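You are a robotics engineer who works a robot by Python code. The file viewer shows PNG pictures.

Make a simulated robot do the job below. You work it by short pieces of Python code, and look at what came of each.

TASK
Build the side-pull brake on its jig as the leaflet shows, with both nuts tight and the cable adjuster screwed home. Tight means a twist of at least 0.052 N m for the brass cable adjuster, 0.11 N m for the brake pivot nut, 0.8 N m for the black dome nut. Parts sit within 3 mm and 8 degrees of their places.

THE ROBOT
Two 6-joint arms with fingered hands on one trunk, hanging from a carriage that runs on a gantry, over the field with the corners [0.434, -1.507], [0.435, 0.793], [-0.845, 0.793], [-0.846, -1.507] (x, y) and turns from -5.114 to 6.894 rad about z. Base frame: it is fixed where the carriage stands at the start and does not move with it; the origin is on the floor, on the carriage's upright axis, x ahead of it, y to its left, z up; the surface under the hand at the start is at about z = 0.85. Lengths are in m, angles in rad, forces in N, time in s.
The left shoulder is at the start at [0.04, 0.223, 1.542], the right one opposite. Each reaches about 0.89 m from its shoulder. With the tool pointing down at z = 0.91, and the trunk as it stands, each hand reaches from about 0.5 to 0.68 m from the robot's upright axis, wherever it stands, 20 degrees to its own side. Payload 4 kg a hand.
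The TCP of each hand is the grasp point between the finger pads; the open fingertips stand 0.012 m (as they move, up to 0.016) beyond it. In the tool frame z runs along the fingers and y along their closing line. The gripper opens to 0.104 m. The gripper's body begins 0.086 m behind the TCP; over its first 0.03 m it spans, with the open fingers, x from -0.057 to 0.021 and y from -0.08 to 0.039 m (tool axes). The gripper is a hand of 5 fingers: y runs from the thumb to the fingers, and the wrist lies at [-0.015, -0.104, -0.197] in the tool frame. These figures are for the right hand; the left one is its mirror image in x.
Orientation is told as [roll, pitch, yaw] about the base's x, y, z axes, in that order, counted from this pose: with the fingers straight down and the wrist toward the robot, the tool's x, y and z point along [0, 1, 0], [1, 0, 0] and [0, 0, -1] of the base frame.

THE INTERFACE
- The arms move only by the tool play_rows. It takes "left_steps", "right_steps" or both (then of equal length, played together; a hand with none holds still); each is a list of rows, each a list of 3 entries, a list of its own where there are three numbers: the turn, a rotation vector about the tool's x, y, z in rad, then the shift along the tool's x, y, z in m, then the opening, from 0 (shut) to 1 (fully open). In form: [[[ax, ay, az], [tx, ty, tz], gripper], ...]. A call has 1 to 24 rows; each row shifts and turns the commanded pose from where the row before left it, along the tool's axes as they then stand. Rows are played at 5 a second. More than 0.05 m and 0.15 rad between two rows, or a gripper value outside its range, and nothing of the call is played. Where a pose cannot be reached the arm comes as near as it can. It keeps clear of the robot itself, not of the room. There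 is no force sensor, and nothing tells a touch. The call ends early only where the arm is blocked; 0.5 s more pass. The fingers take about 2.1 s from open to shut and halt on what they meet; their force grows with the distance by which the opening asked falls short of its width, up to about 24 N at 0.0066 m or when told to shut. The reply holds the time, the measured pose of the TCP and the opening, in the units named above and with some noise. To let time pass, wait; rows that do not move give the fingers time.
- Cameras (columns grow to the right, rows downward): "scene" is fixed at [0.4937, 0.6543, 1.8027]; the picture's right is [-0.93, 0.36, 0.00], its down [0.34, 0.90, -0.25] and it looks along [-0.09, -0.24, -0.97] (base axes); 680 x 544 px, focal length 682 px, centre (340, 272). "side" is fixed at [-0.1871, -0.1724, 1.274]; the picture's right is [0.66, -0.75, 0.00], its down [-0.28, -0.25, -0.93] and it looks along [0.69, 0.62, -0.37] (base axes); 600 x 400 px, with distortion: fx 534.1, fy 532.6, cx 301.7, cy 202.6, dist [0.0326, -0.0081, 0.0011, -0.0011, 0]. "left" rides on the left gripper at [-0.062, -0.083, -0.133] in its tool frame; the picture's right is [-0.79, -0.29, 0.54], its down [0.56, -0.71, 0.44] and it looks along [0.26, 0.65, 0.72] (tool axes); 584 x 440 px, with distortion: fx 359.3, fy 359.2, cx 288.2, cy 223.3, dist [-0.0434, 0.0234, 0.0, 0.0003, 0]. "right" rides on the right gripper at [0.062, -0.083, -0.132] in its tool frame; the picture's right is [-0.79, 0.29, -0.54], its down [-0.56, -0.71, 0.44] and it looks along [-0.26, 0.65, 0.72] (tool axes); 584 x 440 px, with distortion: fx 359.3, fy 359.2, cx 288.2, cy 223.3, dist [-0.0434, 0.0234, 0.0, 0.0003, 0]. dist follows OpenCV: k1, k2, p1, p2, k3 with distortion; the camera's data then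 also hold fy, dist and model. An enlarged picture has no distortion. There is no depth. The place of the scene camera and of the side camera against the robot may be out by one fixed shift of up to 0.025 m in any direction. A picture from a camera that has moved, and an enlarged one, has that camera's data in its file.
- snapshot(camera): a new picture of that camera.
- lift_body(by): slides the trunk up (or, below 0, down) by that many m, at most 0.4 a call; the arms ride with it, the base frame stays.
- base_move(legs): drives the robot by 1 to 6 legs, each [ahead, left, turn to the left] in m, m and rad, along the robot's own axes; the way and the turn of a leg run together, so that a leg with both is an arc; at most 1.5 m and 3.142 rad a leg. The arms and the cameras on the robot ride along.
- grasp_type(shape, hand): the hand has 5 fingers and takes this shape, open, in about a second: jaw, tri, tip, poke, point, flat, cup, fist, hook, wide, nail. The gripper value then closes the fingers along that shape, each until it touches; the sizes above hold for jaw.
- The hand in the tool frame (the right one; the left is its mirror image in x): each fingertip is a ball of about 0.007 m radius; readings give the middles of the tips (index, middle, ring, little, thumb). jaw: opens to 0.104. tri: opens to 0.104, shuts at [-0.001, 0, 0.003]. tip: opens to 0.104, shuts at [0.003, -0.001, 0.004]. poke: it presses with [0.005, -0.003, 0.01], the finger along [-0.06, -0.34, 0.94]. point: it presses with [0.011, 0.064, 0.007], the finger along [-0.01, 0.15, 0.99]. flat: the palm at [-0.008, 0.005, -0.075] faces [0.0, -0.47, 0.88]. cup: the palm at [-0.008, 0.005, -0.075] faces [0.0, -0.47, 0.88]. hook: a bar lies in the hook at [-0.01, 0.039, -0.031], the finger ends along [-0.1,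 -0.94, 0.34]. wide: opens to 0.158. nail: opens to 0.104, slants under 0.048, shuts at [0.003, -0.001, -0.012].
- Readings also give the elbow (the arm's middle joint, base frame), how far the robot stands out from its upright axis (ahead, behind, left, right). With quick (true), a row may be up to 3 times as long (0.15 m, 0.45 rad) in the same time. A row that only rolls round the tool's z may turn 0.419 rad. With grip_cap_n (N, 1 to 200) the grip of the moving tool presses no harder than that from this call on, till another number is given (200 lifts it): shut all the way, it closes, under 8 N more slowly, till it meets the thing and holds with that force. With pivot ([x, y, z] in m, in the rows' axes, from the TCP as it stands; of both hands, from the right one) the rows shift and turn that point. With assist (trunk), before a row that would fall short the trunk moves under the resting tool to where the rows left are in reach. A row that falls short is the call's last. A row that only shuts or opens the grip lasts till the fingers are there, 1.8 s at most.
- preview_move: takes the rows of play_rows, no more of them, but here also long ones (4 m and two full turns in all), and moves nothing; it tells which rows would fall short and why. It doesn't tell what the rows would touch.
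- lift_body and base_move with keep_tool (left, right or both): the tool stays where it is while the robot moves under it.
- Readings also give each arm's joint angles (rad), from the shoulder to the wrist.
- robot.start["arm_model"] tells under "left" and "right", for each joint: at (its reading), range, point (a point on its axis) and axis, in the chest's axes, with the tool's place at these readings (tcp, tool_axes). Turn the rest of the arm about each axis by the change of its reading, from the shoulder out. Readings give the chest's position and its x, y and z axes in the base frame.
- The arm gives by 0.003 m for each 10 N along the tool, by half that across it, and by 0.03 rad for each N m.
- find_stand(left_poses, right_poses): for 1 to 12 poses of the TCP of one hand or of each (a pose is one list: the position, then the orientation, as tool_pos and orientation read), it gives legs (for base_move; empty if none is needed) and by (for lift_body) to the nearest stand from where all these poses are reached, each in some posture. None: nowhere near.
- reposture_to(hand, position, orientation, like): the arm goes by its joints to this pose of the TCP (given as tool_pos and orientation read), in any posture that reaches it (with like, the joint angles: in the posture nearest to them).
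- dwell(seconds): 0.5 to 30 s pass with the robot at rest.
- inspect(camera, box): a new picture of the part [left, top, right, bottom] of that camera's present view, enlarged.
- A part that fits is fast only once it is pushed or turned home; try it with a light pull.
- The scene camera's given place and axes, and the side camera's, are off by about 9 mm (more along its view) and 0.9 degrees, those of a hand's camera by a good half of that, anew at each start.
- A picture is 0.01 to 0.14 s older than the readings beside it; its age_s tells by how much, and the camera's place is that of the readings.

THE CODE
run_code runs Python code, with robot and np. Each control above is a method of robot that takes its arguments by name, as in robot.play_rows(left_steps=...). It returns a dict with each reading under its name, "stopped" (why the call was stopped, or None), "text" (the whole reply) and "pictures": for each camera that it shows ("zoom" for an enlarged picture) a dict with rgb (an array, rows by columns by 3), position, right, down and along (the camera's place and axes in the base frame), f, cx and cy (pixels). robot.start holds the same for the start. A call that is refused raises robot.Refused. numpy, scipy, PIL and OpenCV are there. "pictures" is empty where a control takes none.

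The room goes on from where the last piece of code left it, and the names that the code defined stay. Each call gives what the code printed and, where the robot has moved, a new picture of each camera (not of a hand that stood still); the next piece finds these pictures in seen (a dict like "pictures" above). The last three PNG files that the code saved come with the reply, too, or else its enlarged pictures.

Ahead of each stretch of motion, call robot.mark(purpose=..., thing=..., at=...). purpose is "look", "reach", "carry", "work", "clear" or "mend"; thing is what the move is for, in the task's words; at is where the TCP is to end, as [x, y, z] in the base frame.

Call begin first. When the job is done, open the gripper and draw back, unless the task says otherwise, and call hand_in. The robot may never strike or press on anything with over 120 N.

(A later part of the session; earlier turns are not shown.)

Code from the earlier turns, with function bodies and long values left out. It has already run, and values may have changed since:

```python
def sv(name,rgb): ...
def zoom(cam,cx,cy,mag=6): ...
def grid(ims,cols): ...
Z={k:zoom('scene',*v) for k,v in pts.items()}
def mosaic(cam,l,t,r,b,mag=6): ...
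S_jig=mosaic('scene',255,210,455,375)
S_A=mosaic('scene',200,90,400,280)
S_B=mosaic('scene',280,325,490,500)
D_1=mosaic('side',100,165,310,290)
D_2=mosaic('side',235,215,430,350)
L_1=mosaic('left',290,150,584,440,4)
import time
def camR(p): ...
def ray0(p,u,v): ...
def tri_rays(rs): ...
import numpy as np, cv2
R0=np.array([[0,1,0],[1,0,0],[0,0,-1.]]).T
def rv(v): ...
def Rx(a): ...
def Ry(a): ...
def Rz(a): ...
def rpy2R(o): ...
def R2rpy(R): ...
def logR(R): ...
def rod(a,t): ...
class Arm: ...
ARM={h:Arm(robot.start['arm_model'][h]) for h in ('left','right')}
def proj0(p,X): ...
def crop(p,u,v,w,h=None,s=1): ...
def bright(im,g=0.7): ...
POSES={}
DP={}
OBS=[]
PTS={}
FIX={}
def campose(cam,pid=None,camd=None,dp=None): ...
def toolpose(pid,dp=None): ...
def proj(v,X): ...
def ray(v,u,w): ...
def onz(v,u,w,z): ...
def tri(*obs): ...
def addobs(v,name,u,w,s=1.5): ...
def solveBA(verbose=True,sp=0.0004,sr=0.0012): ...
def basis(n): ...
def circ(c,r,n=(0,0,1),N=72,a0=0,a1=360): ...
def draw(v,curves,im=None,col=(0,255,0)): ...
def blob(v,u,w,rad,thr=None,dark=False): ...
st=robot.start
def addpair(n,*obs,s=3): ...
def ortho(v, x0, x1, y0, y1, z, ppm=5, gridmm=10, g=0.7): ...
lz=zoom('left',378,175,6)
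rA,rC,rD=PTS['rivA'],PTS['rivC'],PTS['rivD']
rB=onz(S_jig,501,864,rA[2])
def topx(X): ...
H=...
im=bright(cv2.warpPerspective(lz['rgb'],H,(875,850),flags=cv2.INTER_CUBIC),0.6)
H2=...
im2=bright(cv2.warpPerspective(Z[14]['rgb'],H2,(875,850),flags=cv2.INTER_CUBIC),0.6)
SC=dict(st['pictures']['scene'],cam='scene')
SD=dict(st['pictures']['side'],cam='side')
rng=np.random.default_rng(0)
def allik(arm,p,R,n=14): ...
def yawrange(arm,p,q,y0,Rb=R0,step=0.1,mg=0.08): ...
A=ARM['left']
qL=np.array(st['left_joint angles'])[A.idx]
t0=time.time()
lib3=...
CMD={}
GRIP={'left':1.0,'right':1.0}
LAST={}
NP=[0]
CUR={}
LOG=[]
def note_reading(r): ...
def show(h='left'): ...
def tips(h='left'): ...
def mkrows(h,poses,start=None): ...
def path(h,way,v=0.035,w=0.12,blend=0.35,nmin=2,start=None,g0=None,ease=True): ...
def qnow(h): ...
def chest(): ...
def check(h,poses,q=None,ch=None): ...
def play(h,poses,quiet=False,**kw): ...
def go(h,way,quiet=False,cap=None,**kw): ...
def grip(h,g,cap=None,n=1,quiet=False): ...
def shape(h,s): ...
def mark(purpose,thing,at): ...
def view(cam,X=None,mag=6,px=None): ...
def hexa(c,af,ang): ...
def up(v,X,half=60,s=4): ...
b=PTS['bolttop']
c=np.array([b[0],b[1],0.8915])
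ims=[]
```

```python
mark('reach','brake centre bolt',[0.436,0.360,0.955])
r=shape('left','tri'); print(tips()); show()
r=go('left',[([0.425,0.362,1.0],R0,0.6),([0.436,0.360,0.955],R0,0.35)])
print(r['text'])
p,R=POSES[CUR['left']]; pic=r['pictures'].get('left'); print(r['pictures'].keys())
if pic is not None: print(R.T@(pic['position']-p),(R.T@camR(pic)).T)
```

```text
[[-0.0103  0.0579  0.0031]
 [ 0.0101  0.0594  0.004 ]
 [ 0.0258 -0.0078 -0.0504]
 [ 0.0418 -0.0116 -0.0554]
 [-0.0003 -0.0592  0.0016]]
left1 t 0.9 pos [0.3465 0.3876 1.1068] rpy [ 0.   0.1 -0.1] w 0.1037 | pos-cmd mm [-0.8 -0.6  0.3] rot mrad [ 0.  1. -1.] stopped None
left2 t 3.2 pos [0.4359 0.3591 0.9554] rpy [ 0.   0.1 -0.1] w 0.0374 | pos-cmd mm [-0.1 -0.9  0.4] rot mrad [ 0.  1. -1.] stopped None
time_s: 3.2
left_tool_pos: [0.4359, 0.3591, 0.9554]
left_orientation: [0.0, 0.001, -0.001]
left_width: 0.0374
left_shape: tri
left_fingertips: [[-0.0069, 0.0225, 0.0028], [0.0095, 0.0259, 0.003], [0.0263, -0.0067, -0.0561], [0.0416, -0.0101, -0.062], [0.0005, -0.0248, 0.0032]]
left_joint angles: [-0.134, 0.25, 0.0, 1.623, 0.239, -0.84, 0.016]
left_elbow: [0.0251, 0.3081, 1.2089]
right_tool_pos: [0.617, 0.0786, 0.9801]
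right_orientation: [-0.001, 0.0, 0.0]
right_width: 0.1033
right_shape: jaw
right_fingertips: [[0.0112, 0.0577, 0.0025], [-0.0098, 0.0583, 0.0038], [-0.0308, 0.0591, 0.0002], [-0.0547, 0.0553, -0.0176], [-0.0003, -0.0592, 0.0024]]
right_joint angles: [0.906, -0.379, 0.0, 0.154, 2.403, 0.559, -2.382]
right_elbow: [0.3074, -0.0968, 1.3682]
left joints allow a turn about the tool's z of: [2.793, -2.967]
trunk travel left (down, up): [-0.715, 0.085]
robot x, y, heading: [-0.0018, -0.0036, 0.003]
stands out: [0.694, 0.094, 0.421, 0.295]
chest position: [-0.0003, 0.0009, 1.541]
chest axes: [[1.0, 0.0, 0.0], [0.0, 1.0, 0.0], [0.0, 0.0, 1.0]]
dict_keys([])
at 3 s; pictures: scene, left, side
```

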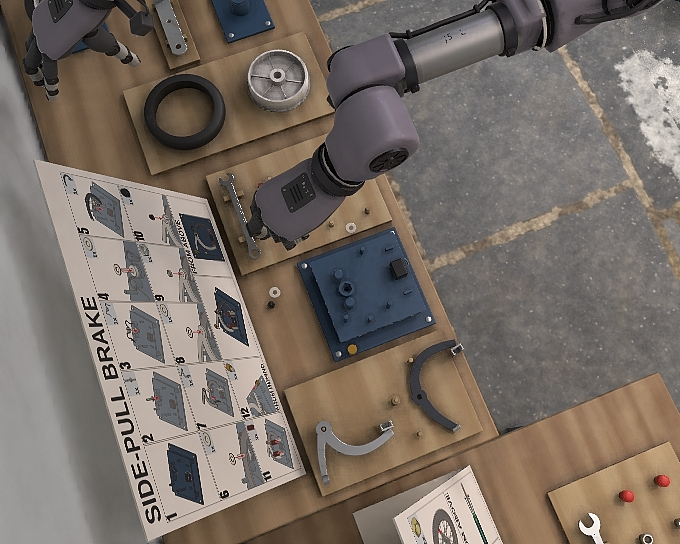

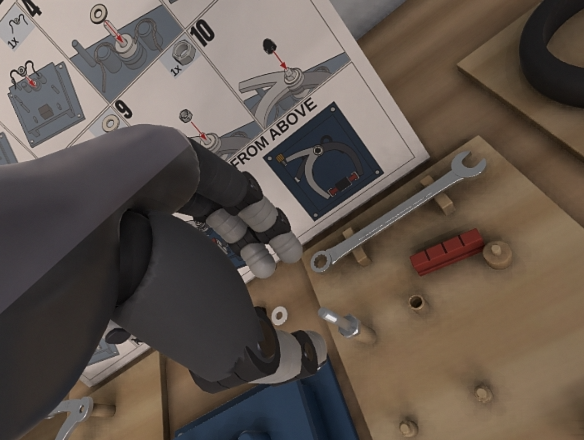

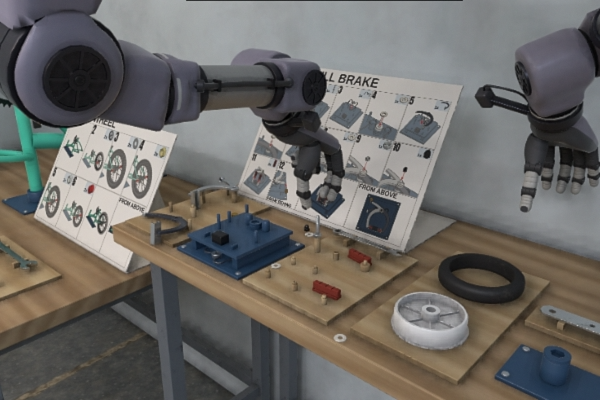

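```python
lib4=r'''
def cyl(v,top,r,h,n=(0,0,1),sides=True,inner=False,fulltop=False):
    """visible outline of a cylinder: list of 3D polylines"""
    c,_=campose(v['cam'],v.get('pid')); n=np.asarray(n,float)/np.linalg.norm(n); top=np.asarray(top,float)
    a,b=basis(n); d=c-top; az=np.degrees(np.arctan2(d@b,d@a))
    if d@n<0: top=top-h*n; n=-n; a,b=basis(n); az=np.degrees(np.arctan2(d@b,d@a))
    bot=top-h*n
    if inner: return [circ(top,r,n,18,az-60,az+60),circ(bot,r,n,18,az+130,az+230)]
    out=[circ(top,r,n,36,az+90,az+270) if not fulltop else circ(top,r,n,72)]
    if h>0: out.append(circ(bot,r,n,36,az-90,az+90))
    if sides and h>0:
        for s in(-90,90):
            e=r*(np.cos(np.radians(az+s))*a+np.sin(np.radians(az+s))*b); out.append(np.linspace(top+e,bot+e,max(3,int(h/r*12))))
    return out
def grads(v,sg=1.0):
    key=('g',sg)
    if key not in v:
        im=np.sqrt(cv2.GaussianBlur(v['rgb'].astype(np.float32),(0,0),sg)+4)
        v[key]=(cv2.Sobel(im,cv2.CV_32F,1,0)/8,cv2.Sobel(im,cv2.CV_32F,0,1)/8)
    return v[key]
def samples(v,curves):
    P=[];N=[]
    for C in curves:
        q=proj(v,C); t=np.gradient(q,axis=0); t/=np.linalg.norm(t,axis=1)[:,None]+1e-12; P.append(q); N.append(t[:,::-1]*[1,-1])
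    return np.vstack(P),np.vstack(N)
def escore(v,P,N,sg=1.0,pw=0.6):
    gx,gy=grads(v,sg); sh=P.shape[:-1]; P2=P.reshape(-1,P.shape[-2],2).astype(np.float32)
    a=cv2.remap(gx,P2[...,0],P2[...,1],cv2.INTER_LINEAR); b=cv2.remap(gy,P2[...,0],P2[...,1],cv2.INTER_LINEAR)
    e=np.linalg.norm(a*N[None,:,0,None]+b*N[None,:,1,None],axis=-1)
    return (e**pw).mean(-1).reshape(sh[:-1])
def fit2d(v,curves,rad=20,sg=1.0):
    P,N=samples(v,curves); o=np.zeros(2)
    for step,k,s in((1.0,int(rad),max(sg,1.3)),(0.125,12,sg)):
        g=np.arange(-k,k+1)*step; D=np.stack(np.meshgrid(g,g),-1).reshape(-1,2)+o
        S=np.concatenate([escore(v,P[None]+D[i:i+8000,None],N,s) for i in range(0,len(D),8000)]); o=D[S.argmax()]
    return o,S.max()
def shifted(v,o):
    d={k:x for k,x in v.items()}; d['cx']=v['cx']+o[0]; d['cy']=v['cy']+o[1]; return d
def tile(v,X,curves,half=None,size=220,label=None,g=0.7):
    if half is None:
        q=np.vstack([proj(v,np.atleast_2d(C)) for C in curves]); half=max(np.abs(q-proj(v,X)).max()*1.5,20)
    vv={k:x for k,x in v.items() if not isinstance(k,tuple)}
    u,w=proj(v,X); u=crop(vv,u,w,size,size,size/2/half); u['rgb']=bright(u['rgb'],g); im=draw(u,curves)
    if label: cv2.putText(im,label,(3,14),0,0.45,(255,255,0))
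    return im
MODEL={}
def measure(v,name,rad=20,add=True,s=1.0):
    X=PTS[name]; cs=MODEL[name](v,X); o,sc=fit2d(v,cs,rad); u,w=proj(v,X)+o
    if add:
        OBS[:]=[k for k in OBS if k[:3]!=(v['cam'],v.get('pid'),name)]; addobs(v,name,u,w,s)
    return tile(shifted(v,o),X,cs+[X],label='%s %s %.1f %.1f'%(name,v['cam'],*o))
def washer(v,X,n=(0,0,1)): return cyl(v,X,0.008,0.0016,n,sides=False)+cyl(v,X,0.0033,0.0016,n,inner=True)
'''
open('lib4.py','w').write(lib4); exec(lib4)
pic=seen['left']; p,R=POSES[CUR['left']]; print(R.T@(pic['position']-p),(R.T@camR(pic)).T)
for k in('w1','w2','w3'): MODEL[k]=washer
MODEL['bolttop']=lambda v,X:[circ(X,0.0022)]+cyl(v,X-[0,0,0.0008],0.003,0.012)[2:]
MODEL['tube']=lambda v,X:[circ(X,0.0032),circ(X,0.0048)]
MODEL['ring']=lambda v,X:[circ(X,0.0055)]
MODEL['pegS']=lambda v,X:cyl(v,X,0.0024,0.004,fulltop=True)
MODEL['boss']=lambda v,X:[np.vstack([np.linspace(a,b,10)[1:-1]]) for a,b in zip(hexa(X,0.0137,np.pi/6)[:-1],hexa(X,0.0137,np.pi/6)[1:])]+cyl(v,X,0.0108,0)
for k in('rivA','rivC','rivD'): MODEL[k]=lambda v,X:cyl(v,X,0.0037,0.0015,sides=False)
V={k:view('left',PTS[k]) for k in('w1','bolttop','tube','ring','pegS')}
ims=[measure(V[k],k,40,add=False) for k in V]
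for k in('w1','bolttop','tube','ring','pegS','boss','w2','rivA'):
    for v in (S_jig if k in('w1','boss','rivA','w2') else S_A,D_2,L_1): ims.append(measure(v,k,6,add=False))
sv('a.png',grid(ims,6))
z=view('scene',px=(350,175),mag=5); sv('b.png',z['rgb'])
```

```text
[-0.0598 -0.0835 -0.1309] [[-0.7892 -0.2886  0.5421]
 [ 0.5579 -0.7058  0.4365]
 [ 0.2566  0.647   0.718 ]]
at 3 s; pictures: a.png, b.png
```

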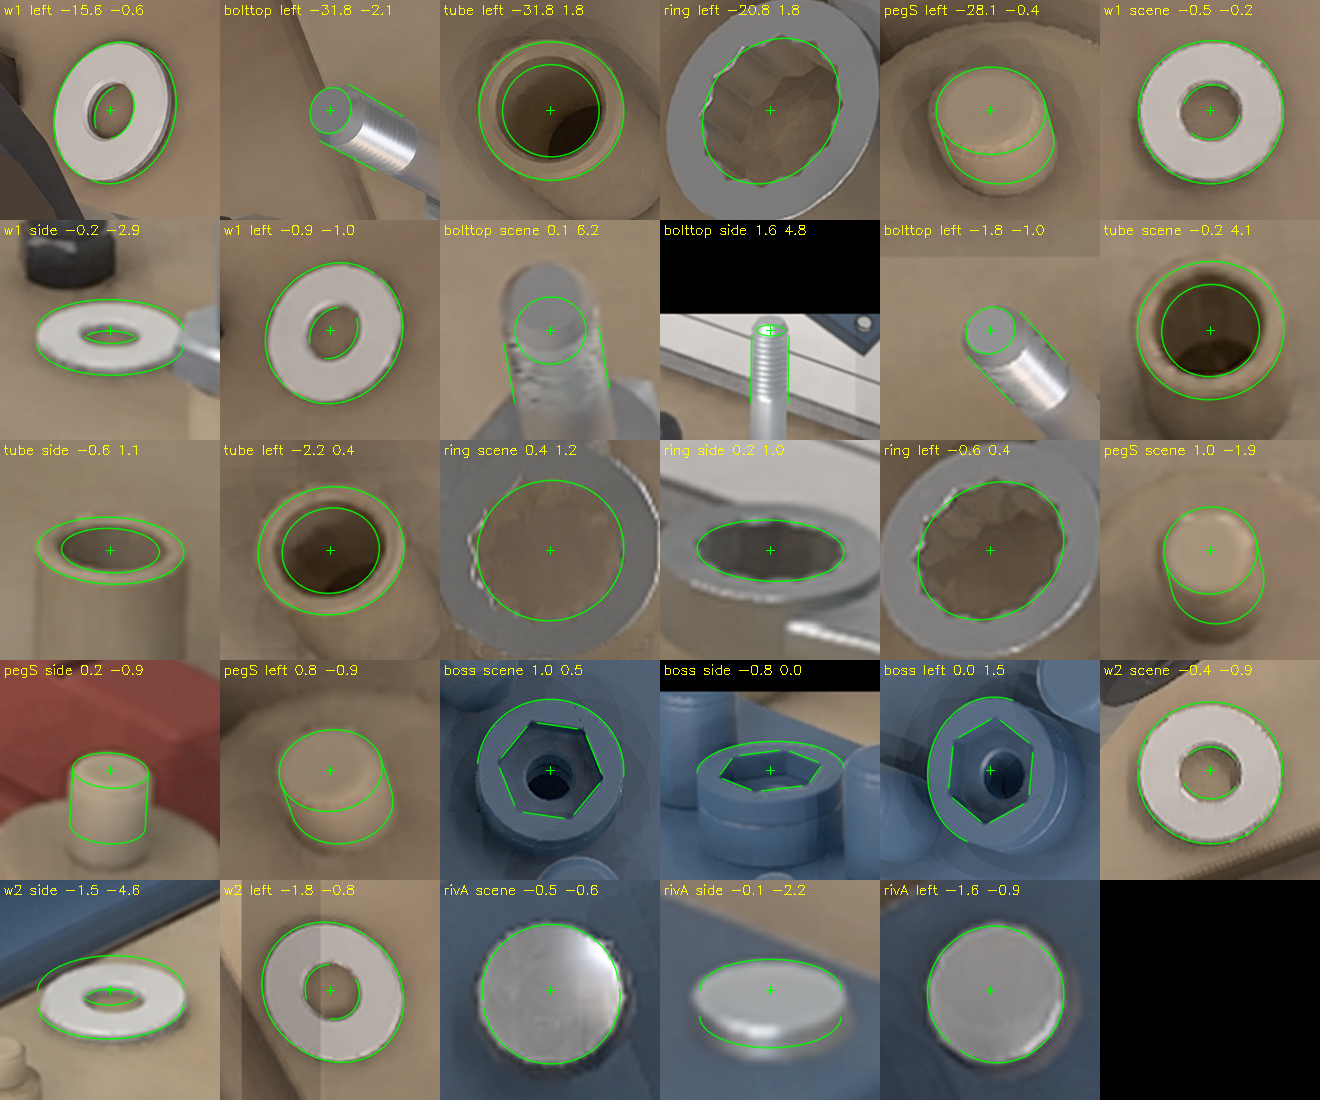

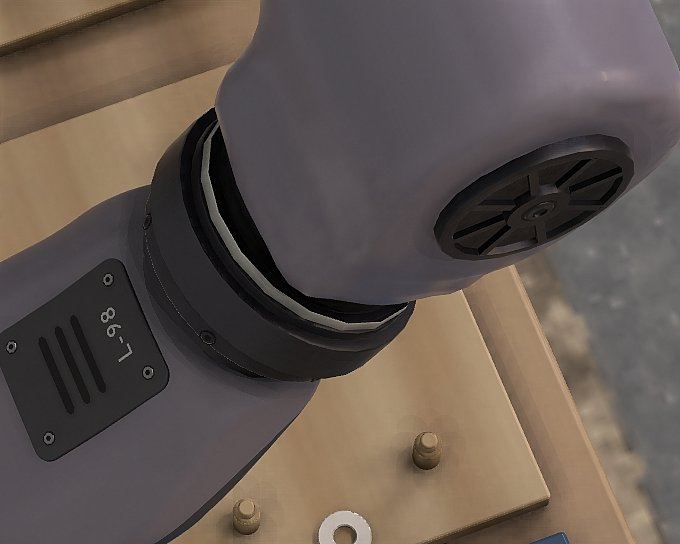

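```python
MODEL['bolttop']=lambda v,X:[circ(X,0.0021)]+cyl(v,X-[0,0,0.0008],0.00295,0)+cyl(v,X-[0,0,0.0008],0.00295,0.008)[2:]
MODEL['w1']=MODEL['w2']=MODEL['w3']=lambda v,X:cyl(v,X,0.0079,0.0014,sides=False)+cyl(v,X,0.0033,0.0014,inner=True)
ims=[]
for k in V: ims.append(measure(V[k],k,40))
for k in('w1','tube','ring','pegS','boss','w2','rivA'):
    for v in (S_jig if k in('w1','boss','rivA','w2') else S_A,D_2,L_1):
        if k=='w2' and v is D_2: v=D_1
        measure(v,k,4)
ims+=[measure(L_1,'bolttop',4),measure(S_A,'bolttop',3),measure(S_A,'w3',4),measure(D_2,'w3',5)]
ims.append(measure(view('side',PTS['bolttop']),'bolttop',6))
# fingertips in side and hand camera
T=tips(); 
for i in (0,1,4):
    FIX[f'{CUR["left"]}_{i}']=(CUR['left'],T[i])
solveBA(1)
p,R=toolpose(CUR['left'])
def ball(v,X,r=0.007):
    c,_=campose(v['cam'],v.get('pid')); return circ(X,r,c-X,36)
vs=view('side',p); vl=view('left',p,2.5)
sv('a.png',grid(ims,5))
sv('b.png',grid([draw(v,[ball(v,p+R@T[i]) for i in (0,1,4)],bright(v['rgb'])) for v in (vs,vl)],2))
print(PTS['bolttop'],PTS['boss'],p,DP[CUR['left']])
```

```text
rms 0.26 n 76
scene [-0.1  6.8 10.   6.3  9.1 -8.5] [5.3 4.5 3.3 4.2 5.  4.7]
side [  7.9  20.1 -12.8  -1.9  -4.4   2.1] [2.5 3.9 3.7 3.4 3.8 4.6]
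left [-2.5 -2.1 -4.6 -6.2 15.9 -8.2] [2.  2.2 1.1 3.1 3.4 4.4]
right [-0.  0.  0.  0.  0.  0.] [4. 4. 4. 8. 8. 8.]
[0.4378 0.3614 0.9218] [0.3977 0.467  0.8928] [0.4358 0.3589 0.9552] [-0.0001 -0.0002 -0.0002  0.0002  0.     -0.0002]
at 3 s; pictures: a.png, b.png
```

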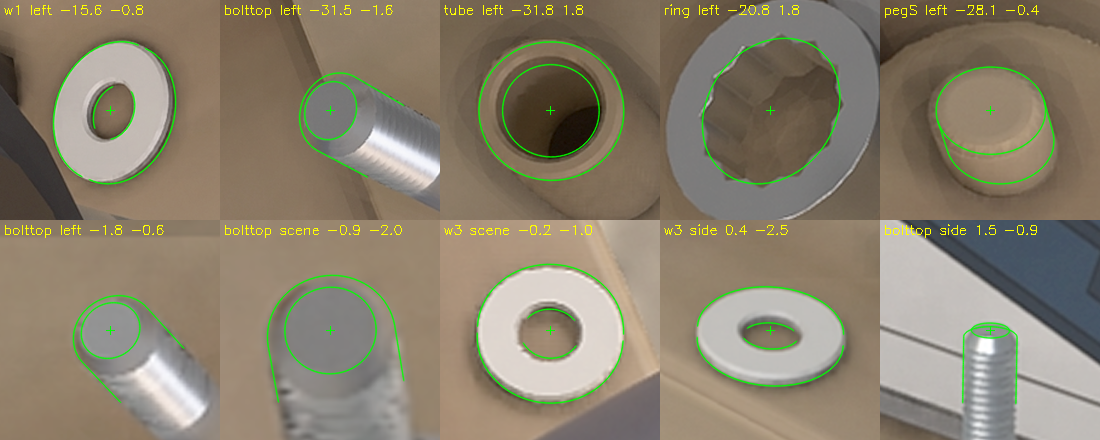

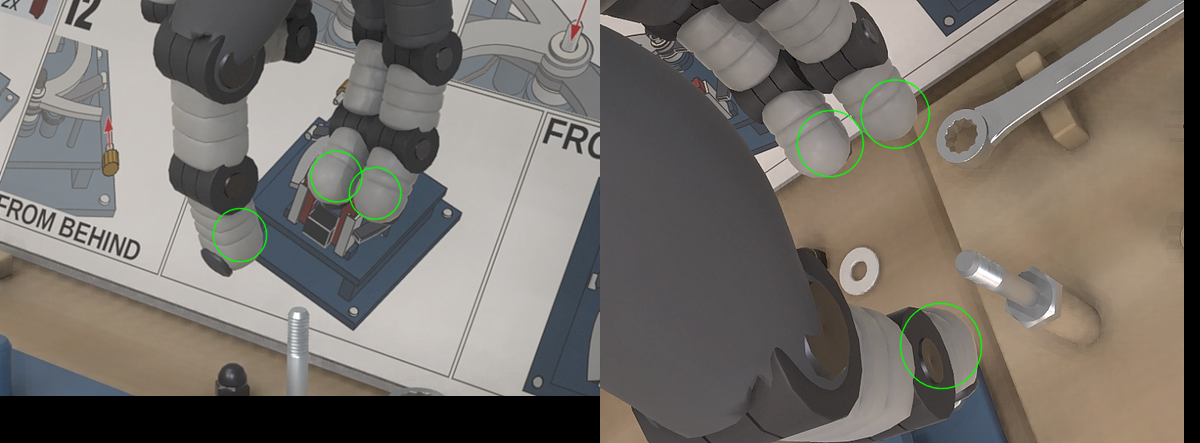

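```python
p,R=toolpose(CUR['left'])
vl=view('left',p+R@((T[0]+T[1])/2-[0,0,0.003]),6)
vs2=crop(vs,290,200,600,440,2.2)
sv('a.png',grid([draw(v,[ball(v,p+R@T[i]) for i in (0,1,4)]+[p+R@T[i] for i in (0,1,4)],bright(v['rgb'])) for v in (vs2,vl)],2))
```

```text
at 3 s; pictures: a.png
```

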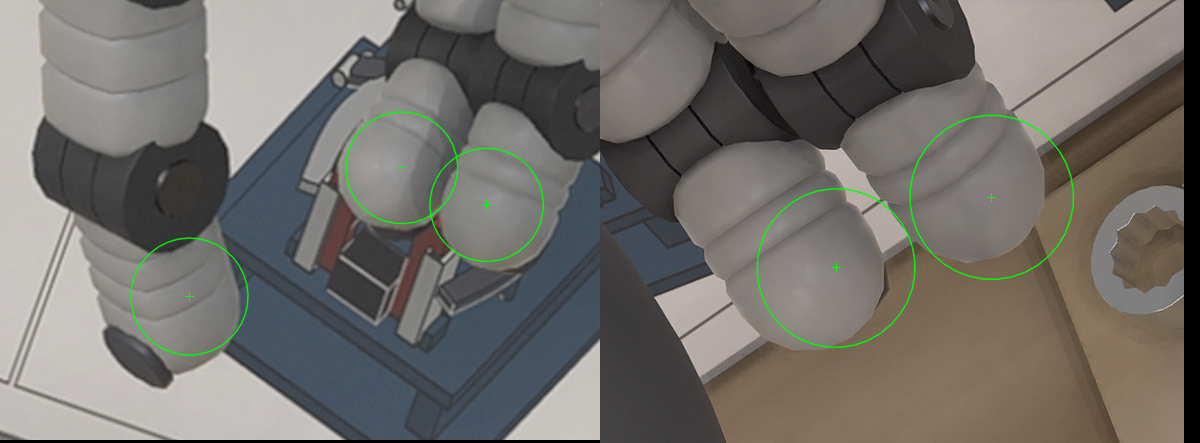

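```python
pid=CUR['left']
addobs(vl,pid+'_0',366,185,7); addobs(vl,pid+'_1',204,269,7)
addobs(vs2,pid+'_0',494,208,6); addobs(vs2,pid+'_1',402,171,6)
OBS[:]=[o for o in OBS if o[2] not in('left0_4','right0_4')]
solveBA(1)
p,R=toolpose(pid)
print(PTS['bolttop'],PTS['boss'],p,DP[pid])
for k in ('rivA','rivC','rivD','w1','w2','w3'): print(k,PTS[k])
sv('a.png',grid([draw(v,[ball(v,p+R@T[i]) for i in (0,1,4)]+[p+R@T[i] for i in (0,1,4)],bright(v['rgb'])) for v in (vs2,vl)],2))
```

```text
rms 0.31 n 78
scene [ -2.9   2.8   7.4   6.1   9.4 -10.5] [4.7 3.9 2.8 4.1 5.  4.7]
side [  6.6  21.7 -12.8  -2.5  -5.    0.2] [2.6 3.9 3.9 3.4 4.  4.6]
left [-4.7 -5.  -5.3 -6.4 16.1 -6.5] [0.9 1.  1.  3.2 3.2 4.4]
right [-0.  0.  0.  0.  0.  0.] [4. 4. 4. 8. 8. 8.]
[0.4344 0.3588 0.9237] [0.3947 0.464  0.8948] [0.4357 0.359  0.9554] [-0.0002 -0.0001 -0.      0.0004  0.0001 -0.0002]
rivA [0.4357 0.403  0.8584]
rivC [0.2989 0.5402 0.858 ]
rivD [0.2987 0.4036 0.857 ]
w1 [0.4886 0.4229 0.8522]
w2 [0.3513 0.3741 0.8601]
w3 [0.2802 0.1907 0.8511]
at 3 s; pictures: a.png
```

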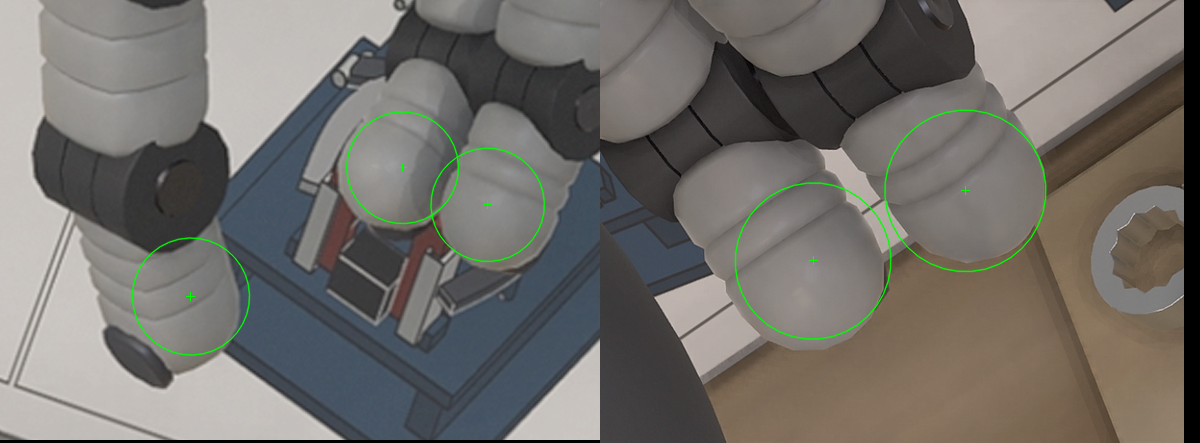

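```python
def off(h='left'): return POSES[CUR[h]][0]-CMD[h][0]
b=PTS['bolttop']; tgt=np.array([b[0]-0.0003,b[1]-0.0012,0.9145])
mark('reach','brake centre bolt',tgt)
go('left',[(tgt-off()+[0,0,0.02],R0,0.25),(tgt-off(),R0,0.16)],v=0.015)
print(tips())
def tipsview(cams=('side','left'),h='left',extra=[],mag=6,idx=(0,1,4),at=(0,0,0.003)):
    p,R=toolpose(CUR[h]); T=tips(h); ims=[]; vv=[]
    for c in cams:
        v=view(c,p+R@np.array(at),mag if c!=h else mag*0.7); vv.append(v)
        ims.append(draw(v,[ball(v,p+R@T[i]) for i in idx]+[e(v) if callable(e) else e for e in extra],bright(v['rgb'])))
    sv('a.png',grid(ims,len(ims))); return vv
vv=tipsview(extra=[PTS['bolttop']])
```

```text
left3 t 4.7 pos [0.4342 0.3593 0.9147] rpy [ 0.   0.1 -0.1] w 0.0198 | pos-cmd mm [-0.   0.8  0.6] rot mrad [ 0.  1. -1.] stopped None
[[-0.0071  0.0111  0.0017]
 [ 0.0099  0.0129  0.0026]
 [ 0.0258 -0.0067 -0.057 ]
 [ 0.042  -0.0103 -0.0642]
 [-0.0003 -0.0061  0.0003]]
at 5 s; pictures: scene, left, side, a.png
```

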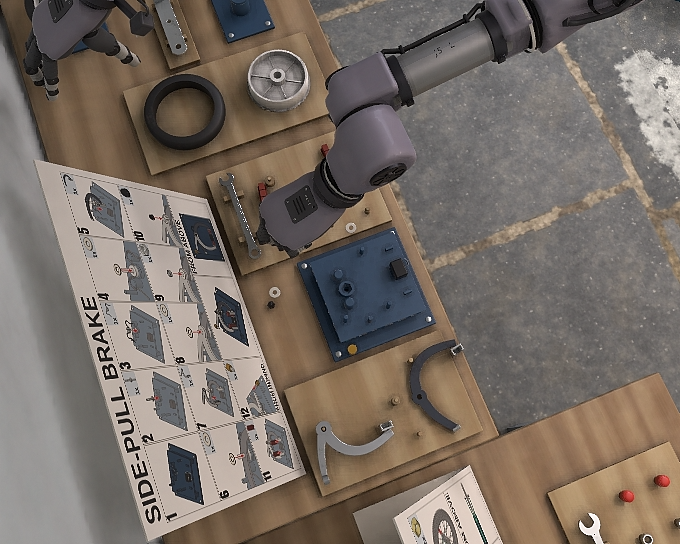

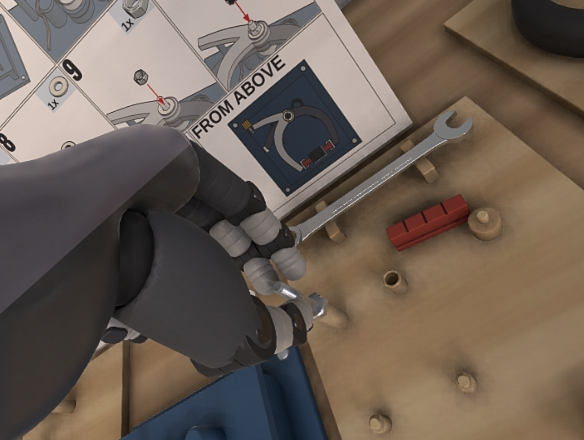

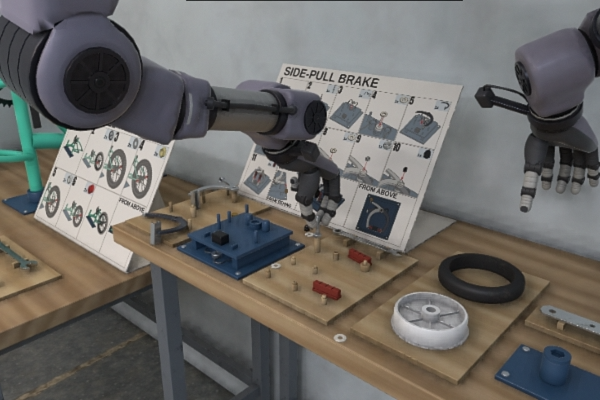

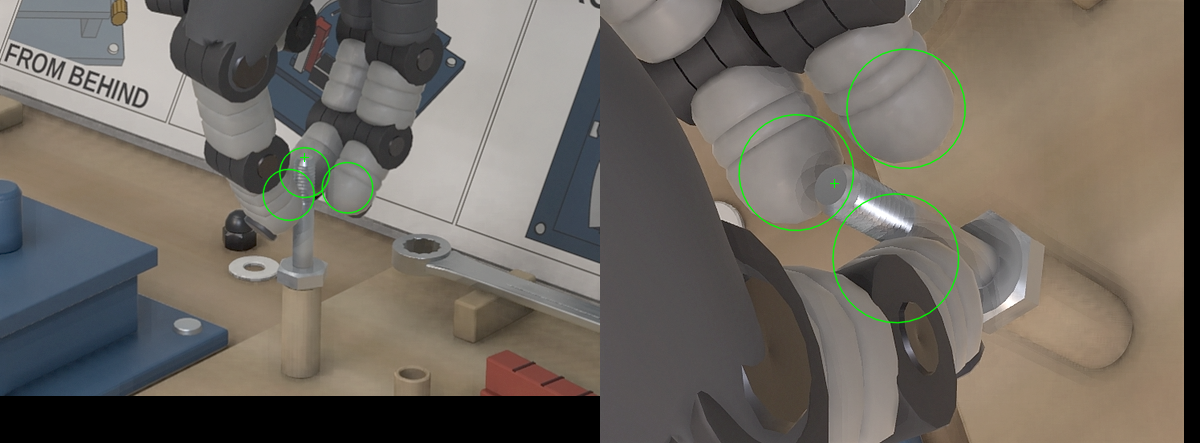

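```python
def dwell(s=0.5,h='left'):
    r=robot.dwell(seconds=s); note_reading(r); show(h); return r
dwell(); print(tips()); print(LAST['left_joint angles'])
for L in LOG:
    q=np.array(L['left_joint angles'])[ARM['left'].idx]; p,R=ARM['left'].fk(q); print(L['n'],(p+[0,0,1.542]-L['left_tool_pos'])*1000,(p+[0,0,1.542]-L['cmd']['left'][0])*1000)
vv=tipsview(extra=[PTS['bolttop']])
```

```text
left4 t 5.2 pos [0.4341 0.358  0.9124] rpy [ 0.   0.1 -0.1] w 0.0158 | pos-cmd mm [-0.1 -0.5 -1.7] rot mrad [ 0.  1. -1.] stopped None
[[-0.0077  0.014   0.0022]
 [ 0.01    0.0135  0.0029]
 [ 0.0258 -0.0067 -0.057 ]
 [ 0.0423 -0.0095 -0.0623]
 [ 0.0003 -0.0131  0.0019]]
[-0.103, 0.218, 0.0, 1.464, 0.244, -0.717, -0.035]
1 [ 0.5234  0.9136 -0.6567] [-0.2766  0.3136 -0.3567]
2 [ 0.6277 -0.0736  0.7469] [ 0.5277 -0.9736  1.1469]
3 [-0.5902 -0.1201 -0.2579] [-0.6359  0.7122  0.3421]
4 [0.3393 0.4141 1.4246] [ 0.1936 -0.0536 -0.2754]
at 5 s; pictures: scene, left, side, a.png
```

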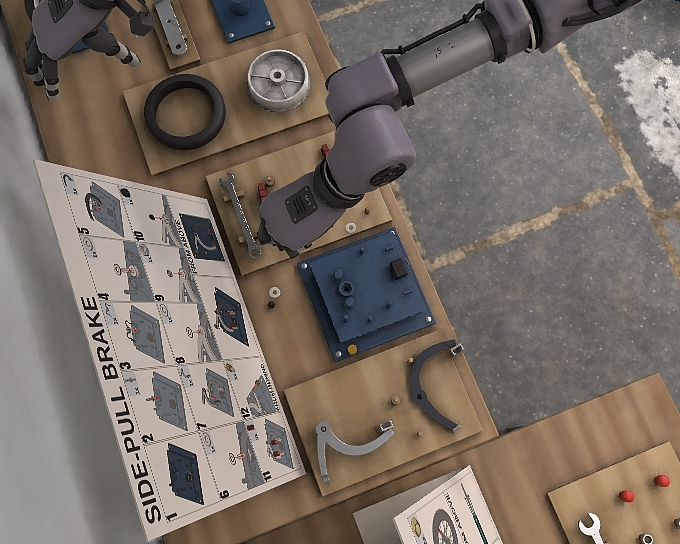

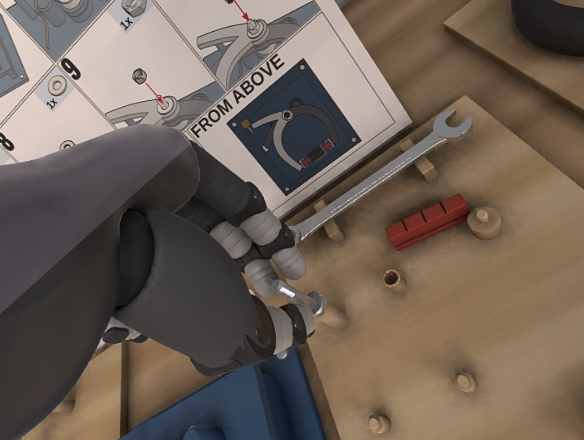

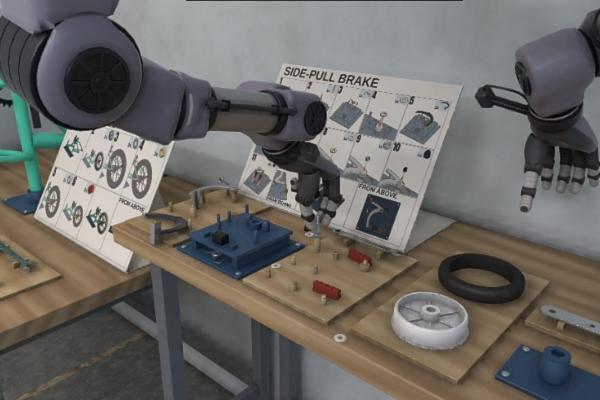

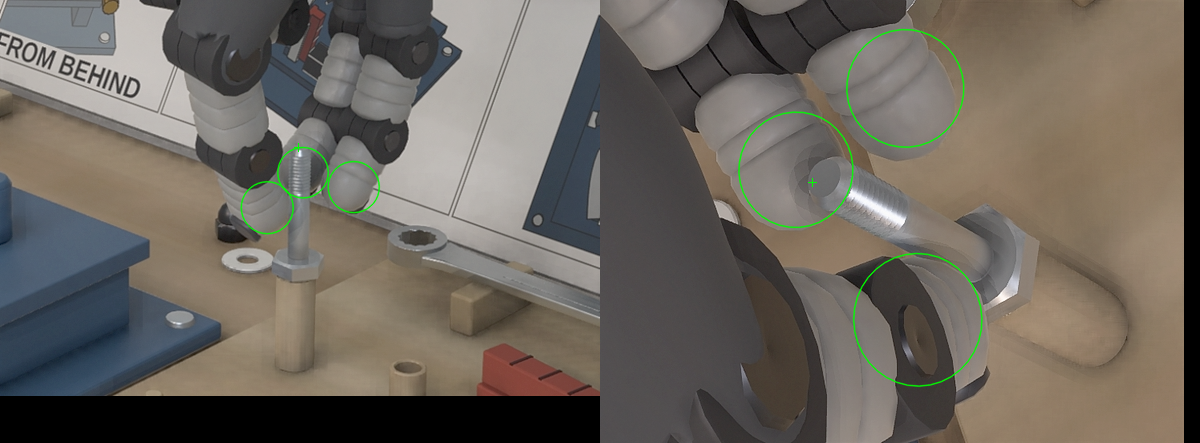

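```python
V={k:view('left',PTS[k]) for k in('tube','ring','pegS')}
for k in V:
    o,sc=fit2d(V[k],MODEL[k](V[k],PTS[k]),40); print(k,'reading-based',o)
pid=CUR['left']; keep=POSES[pid]
for L in LOG: POSES['left%d'%L['n']]=L['cmd']['left']
POSES['left0']=LOG[0]['cmd']['left']
DP.clear()
solveBA(1)
for k in V:
    o,sc=fit2d(V[k],MODEL[k](V[k],PTS[k]),40); print(k,'cmd-based',o)
ims=[measure(V[k],k,40) for k in V]
solveBA(1); print({k:(v*1000).round(2) for k,v in DP.items()})
print(PTS['bolttop'],PTS['boss'])
```

```text
tube reading-based [12.625  1.   ]
ring reading-based [25.5   20.125]
pegS reading-based [10.375  1.25 ]
rms 0.3 n 78
scene [ -1.8   3.7   7.7   6.   10.5 -10.2] [4.7 3.9 2.8 4.1 5.  4.6]
side [  6.5  21.7 -12.2  -2.6  -4.1   0.4] [2.6 3.9 3.9 3.4 4.  4.6]
left [-4.9 -4.9 -5.9 -3.8 16.3 -5.8] [0.9 1.  1.  3.1 3.2 4.4]
right [ 0. -0.  0.  0.  0.  0.] [4. 4. 4. 8. 8. 8.]
tube cmd-based [ 8.625 -6.5  ]
ring cmd-based [17.125 11.625]
pegS cmd-based [  9.75 -12.  ]
rms 0.93 n 81
scene [ 0.6  8.2  8.   1.9 13.2 -8.7] [4.7 3.8 2.7 4.  4.9 4.5]
side [ 8.3 21.2 -6.7 -7.4  1.   2.1] [2.6 3.8 3.6 3.1 3.8 4.5]
left [-4.6 -5.  -6.  -3.7 14.6 -5.8] [0.9 1.  0.9 2.8 2.9 4.3]
right [-0. -0.  0.  0. -0. -0.] [4. 4. 4. 8. 8. 8.]
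  big ('left', 'left2', 'ring') [2.7 2.7]
  big ('left', 'left4', 'ring') [-2.8 -9.2]
{'left0': array([ 0.05,  0.13, -0.07, -0.4 ,  0.48,  1.14]), 'left2': array([ 0.07, -0.66, -0.48, -1.06,  0.9 ,  1.3 ]), 'right0': array([ 0.02, -0.02,  0.05, -0.04, -0.03, -0.  ]), 'left4': array([-0.15,  0.46,  0.5 ,  2.07, -1.61, -2.83])}
[0.4348 0.3592 0.9227] [0.3947 0.4646 0.8935]
at 5 s; pictures: 107_zoom.png, 108_zoom.png, 109_zoom.png
```

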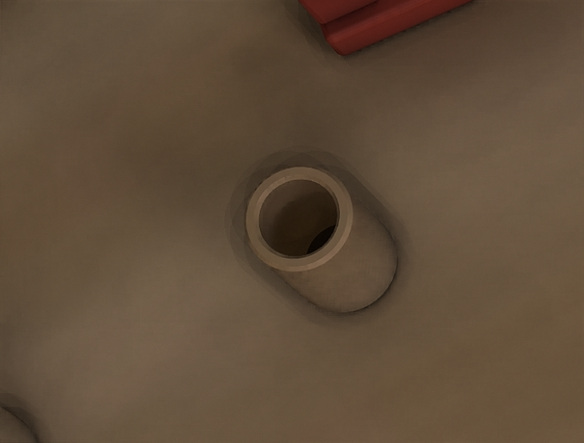

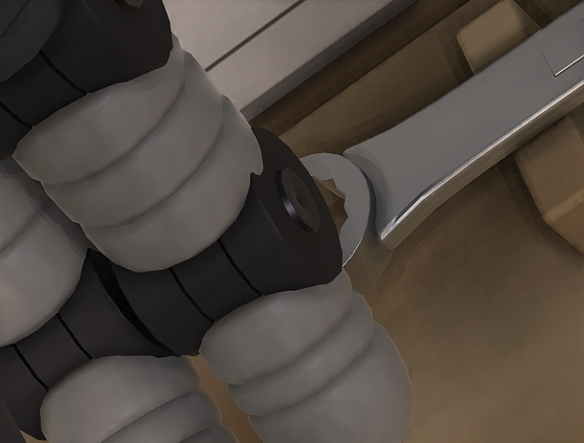

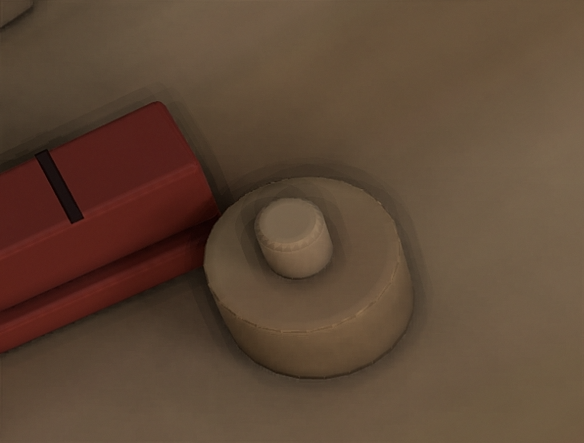

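```python
OBS[:]=[o for o in OBS if o[:3]!=('left','left4','ring')]
solveBA(1,sp=0.0006)
def note_reading(r):
    LAST.clear(); LAST.update(r); NP[0]+=1
    for h in('left','right'):
        if h+'_tool_pos' in r:
            pid=f'{h}{NP[0]}'; POSES[pid]=CMD[h]; CUR[h]=pid
    LOG.append({k:v for k,v in r.items() if k not in('pictures','text')}|{'cmd':{h:CMD[h] for h in CMD},'n':NP[0]})
def show(h='left'):
    r=LAST;p=np.array(r[h+'_tool_pos']);R=rpy2R(r[h+'_orientation'])
    c,Rc=chest(); pf,Rf=ARM[h].fk(qnow(h)); pf=CH[0]+CH[1]@pf
    print(CUR[h],'t',r['time_s'],'cmd',CMD[h][0],'rpy',np.degrees(r[h+'_orientation']).round(1),'w',r[h+'_width'],'| read-cmd',((p-CMD[h][0])*1000).round(1),'fk-cmd',((pf-CMD[h][0])*1000).round(1),'rot',(logR(R@CMD[h][1].T)*1000).round(0),r['stopped'] or '')
CH=[np.array([0,0,1.542]),np.eye(3)]
mark('reach','brake centre bolt',CMD['left'][0])
grip('left',0,cap=7); dwell(0.5); print(tips())
vv=tipsview(extra=[PTS['bolttop']])
```

```text
rms 0.32 n 80
scene [ -1.2   4.5   5.8   3.9  11.  -11.9] [4.7 4.  3.  4.2 5.1 4.7]
side [  7.1  24.  -10.5  -5.1  -2.8  -1.3] [2.8 4.  3.9 3.4 4.1 4.7]
left [-4.2 -4.8 -5.8 -3.2 13.8 -3.7] [0.9 1.  1.  3.3 3.3 4.5]
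right [ 0.  0.  0. -0.  0.  0.] [4. 4. 4. 8. 8. 8.]
left5 t 7.6 cmd [0.4342 0.3585 0.9141] rpy [-0.1  0.1 -0.1] w 0.0 | read-cmd [-1.2  0.2 -0.8] fk-cmd [ 0.4 -0.3  0.3] rot [-2.  2. -1.] 
left6 t 8.1 cmd [0.4342 0.3585 0.9141] rpy [-0.1  0.1 -0.1] w 0.0 | read-cmd [-1.2  0.1 -0.8] fk-cmd [ 0.4 -0.3  0.3] rot [-2.  2. -1.] 
[[-0.007   0.0043  0.004 ]
 [ 0.0101  0.0037  0.0027]
 [ 0.0276 -0.0047 -0.0647]
 [ 0.0428 -0.0076 -0.0705]
 [ 0.0001 -0.0053  0.0034]]
at 8 s; pictures: scene, left, side, a.png
```

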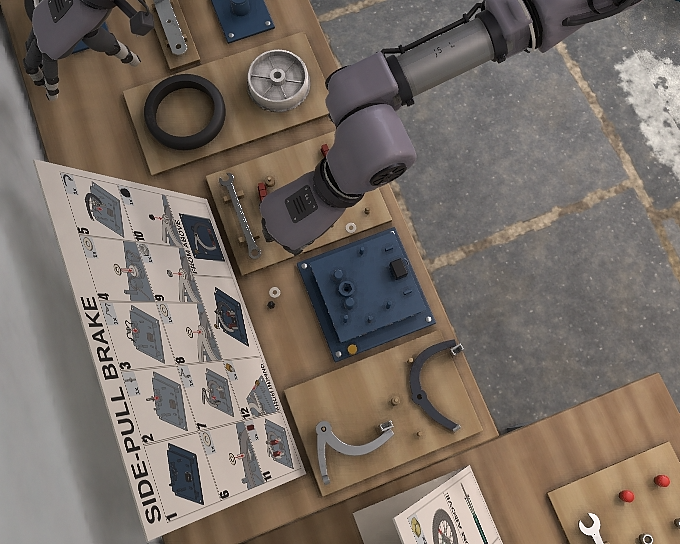

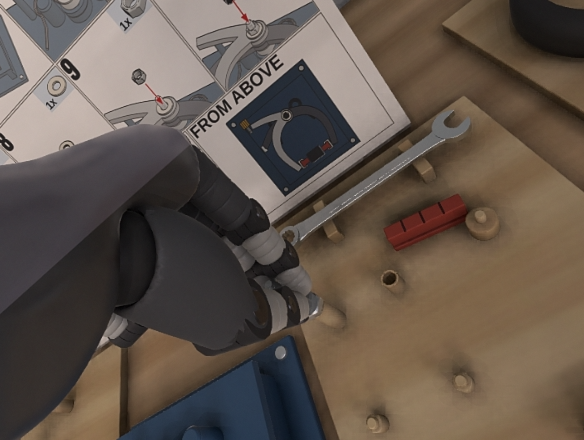

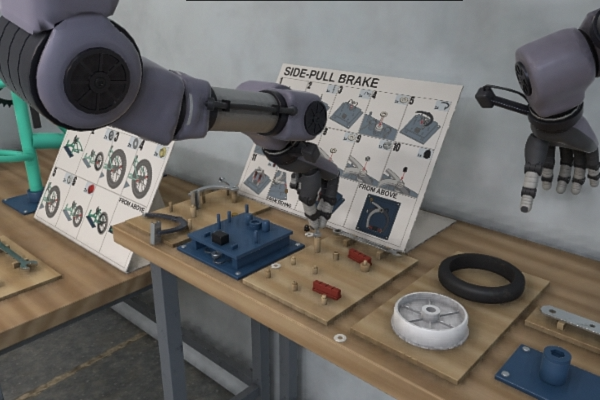

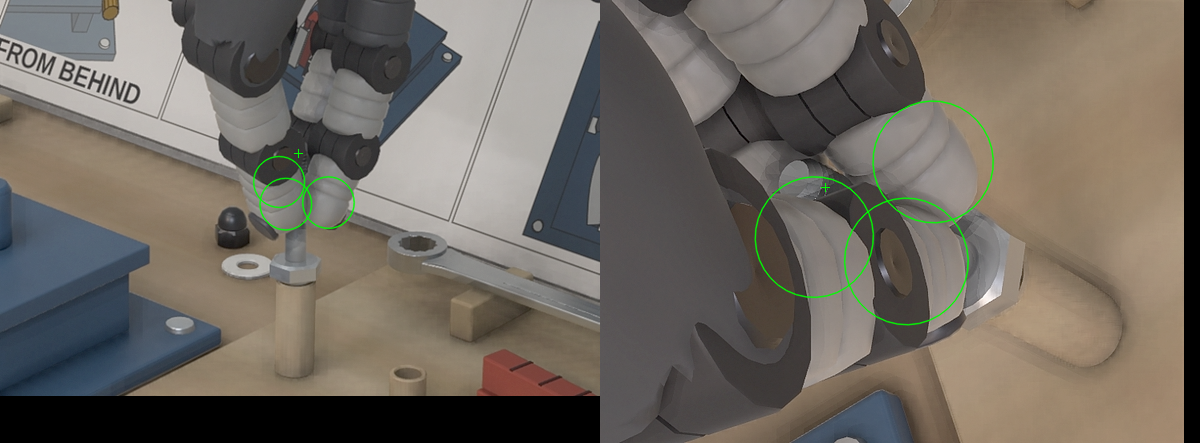

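```python
def go(h,way,quiet=False,cap=None,settle=1,**kw):
    ps=path(h,way,**kw); ps=ps+[ps[-1]]*settle
    if check(h,ps) is None: raise RuntimeError('unreachable')
    return play(h,ps,quiet,**({} if cap is None else {'grip_cap_n':cap}))
p0=CMD['left'][0].copy()
mark('carry','brake centre bolt',p0+[0,0,0.04])
go('left',[(p0+[0,0,0.04],R0,0)],v=0.008,settle=2); print(tips())
vv=tipsview(at=(0,0,0.022),idx=())
```

```text
left7 t 10.5 cmd [0.4342 0.3585 0.9541] rpy [ 0.   0.1 -0.1] w 0.0 | read-cmd [-0.5 -0.1 -0.2] fk-cmd [-0.9  0.  -0.2] rot [ 0.  1. -1.] 
[[-0.0056  0.0025  0.0044]
 [ 0.0104  0.0017  0.0024]
 [ 0.0276 -0.0047 -0.0647]
 [ 0.0428 -0.0076 -0.0705]
 [ 0.0009 -0.0014  0.0005]]
at 11 s; pictures: scene, left, side, a.png
```

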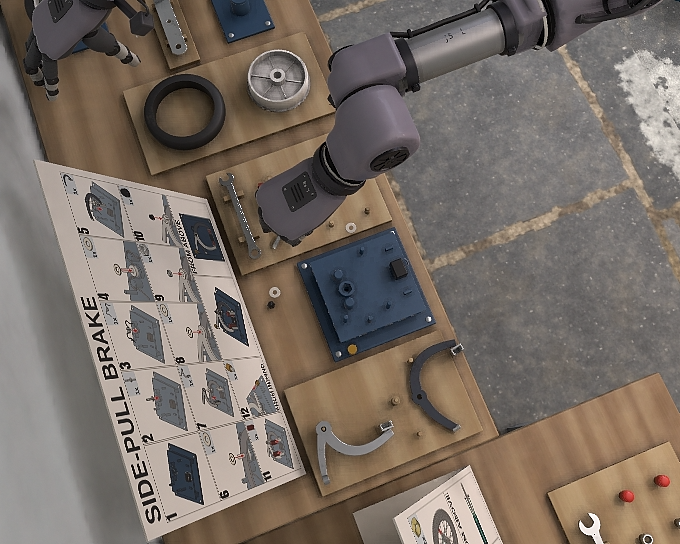

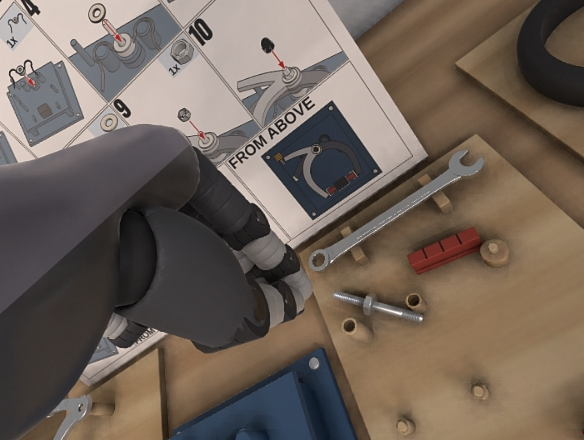

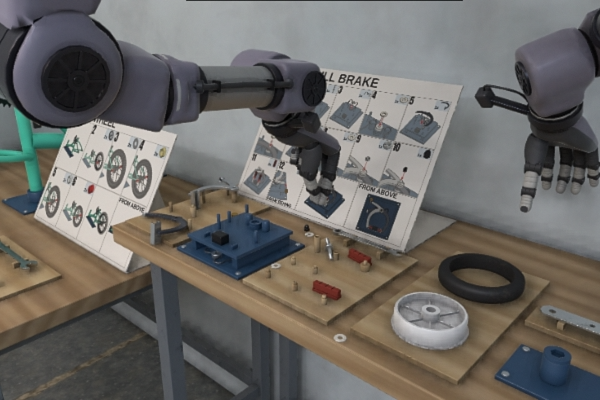

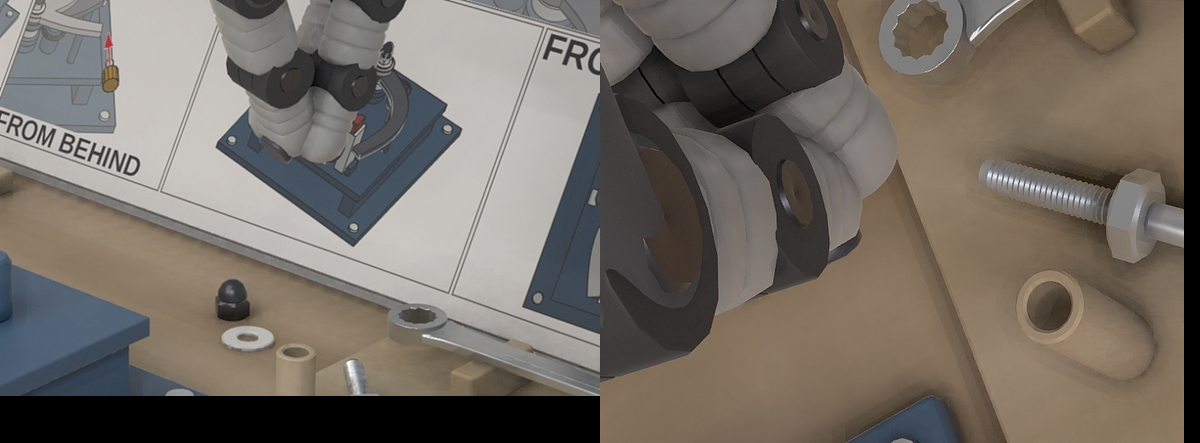

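```python
vl=view('left',px=(378,306),mag=4.5); vs=view('side',px=(328,248),mag=8)
sv('a.png',grid([bright(vs['rgb']),bright(vl['rgb'])],2))
V={k:view('left',PTS[k]) for k in('tube','ring','pegS','rivA')}
ims=[measure(V[k],k,40) for k in V]; sv('b.png',grid(ims,4))
solveBA(1,sp=0.0006); print({k:(v*1000).round(2) for k,v in DP.items()})
```

```text
rms 0.32 n 84
scene [ -1.2   4.5   5.8   3.8  10.9 -12.1] [4.7 3.9 3.  4.1 5.  4.7]
side [  6.9  24.1 -10.5  -5.1  -2.9  -1.5] [2.8 4.  3.9 3.4 4.1 4.6]
left [-4.2 -4.8 -5.8 -3.1 13.7 -3.9] [0.9 1.  1.  3.3 3.2 4.4]
right [-0.  0. -0.  0.  0. -0.] [4. 4. 4. 8. 8. 8.]
{'left0': array([ 0.21,  0.22, -0.03, -0.09, -0.01,  0.33]), 'left2': array([-0.25, -0.83,  0.12,  0.1 , -0.06, -0.03]), 'right0': array([ 0.02,  0.11,  0.13, -0.04, -0.03,  0.03]), 'left4': array([-0.15,  0.38, -0.31,  0.46,  0.  , -0.67]), 'left7': array([ 0.15, -0.  ,  0.09, -0.17,  0.01,  0.5 ])}
at 11 s; pictures: a.png, b.png
```

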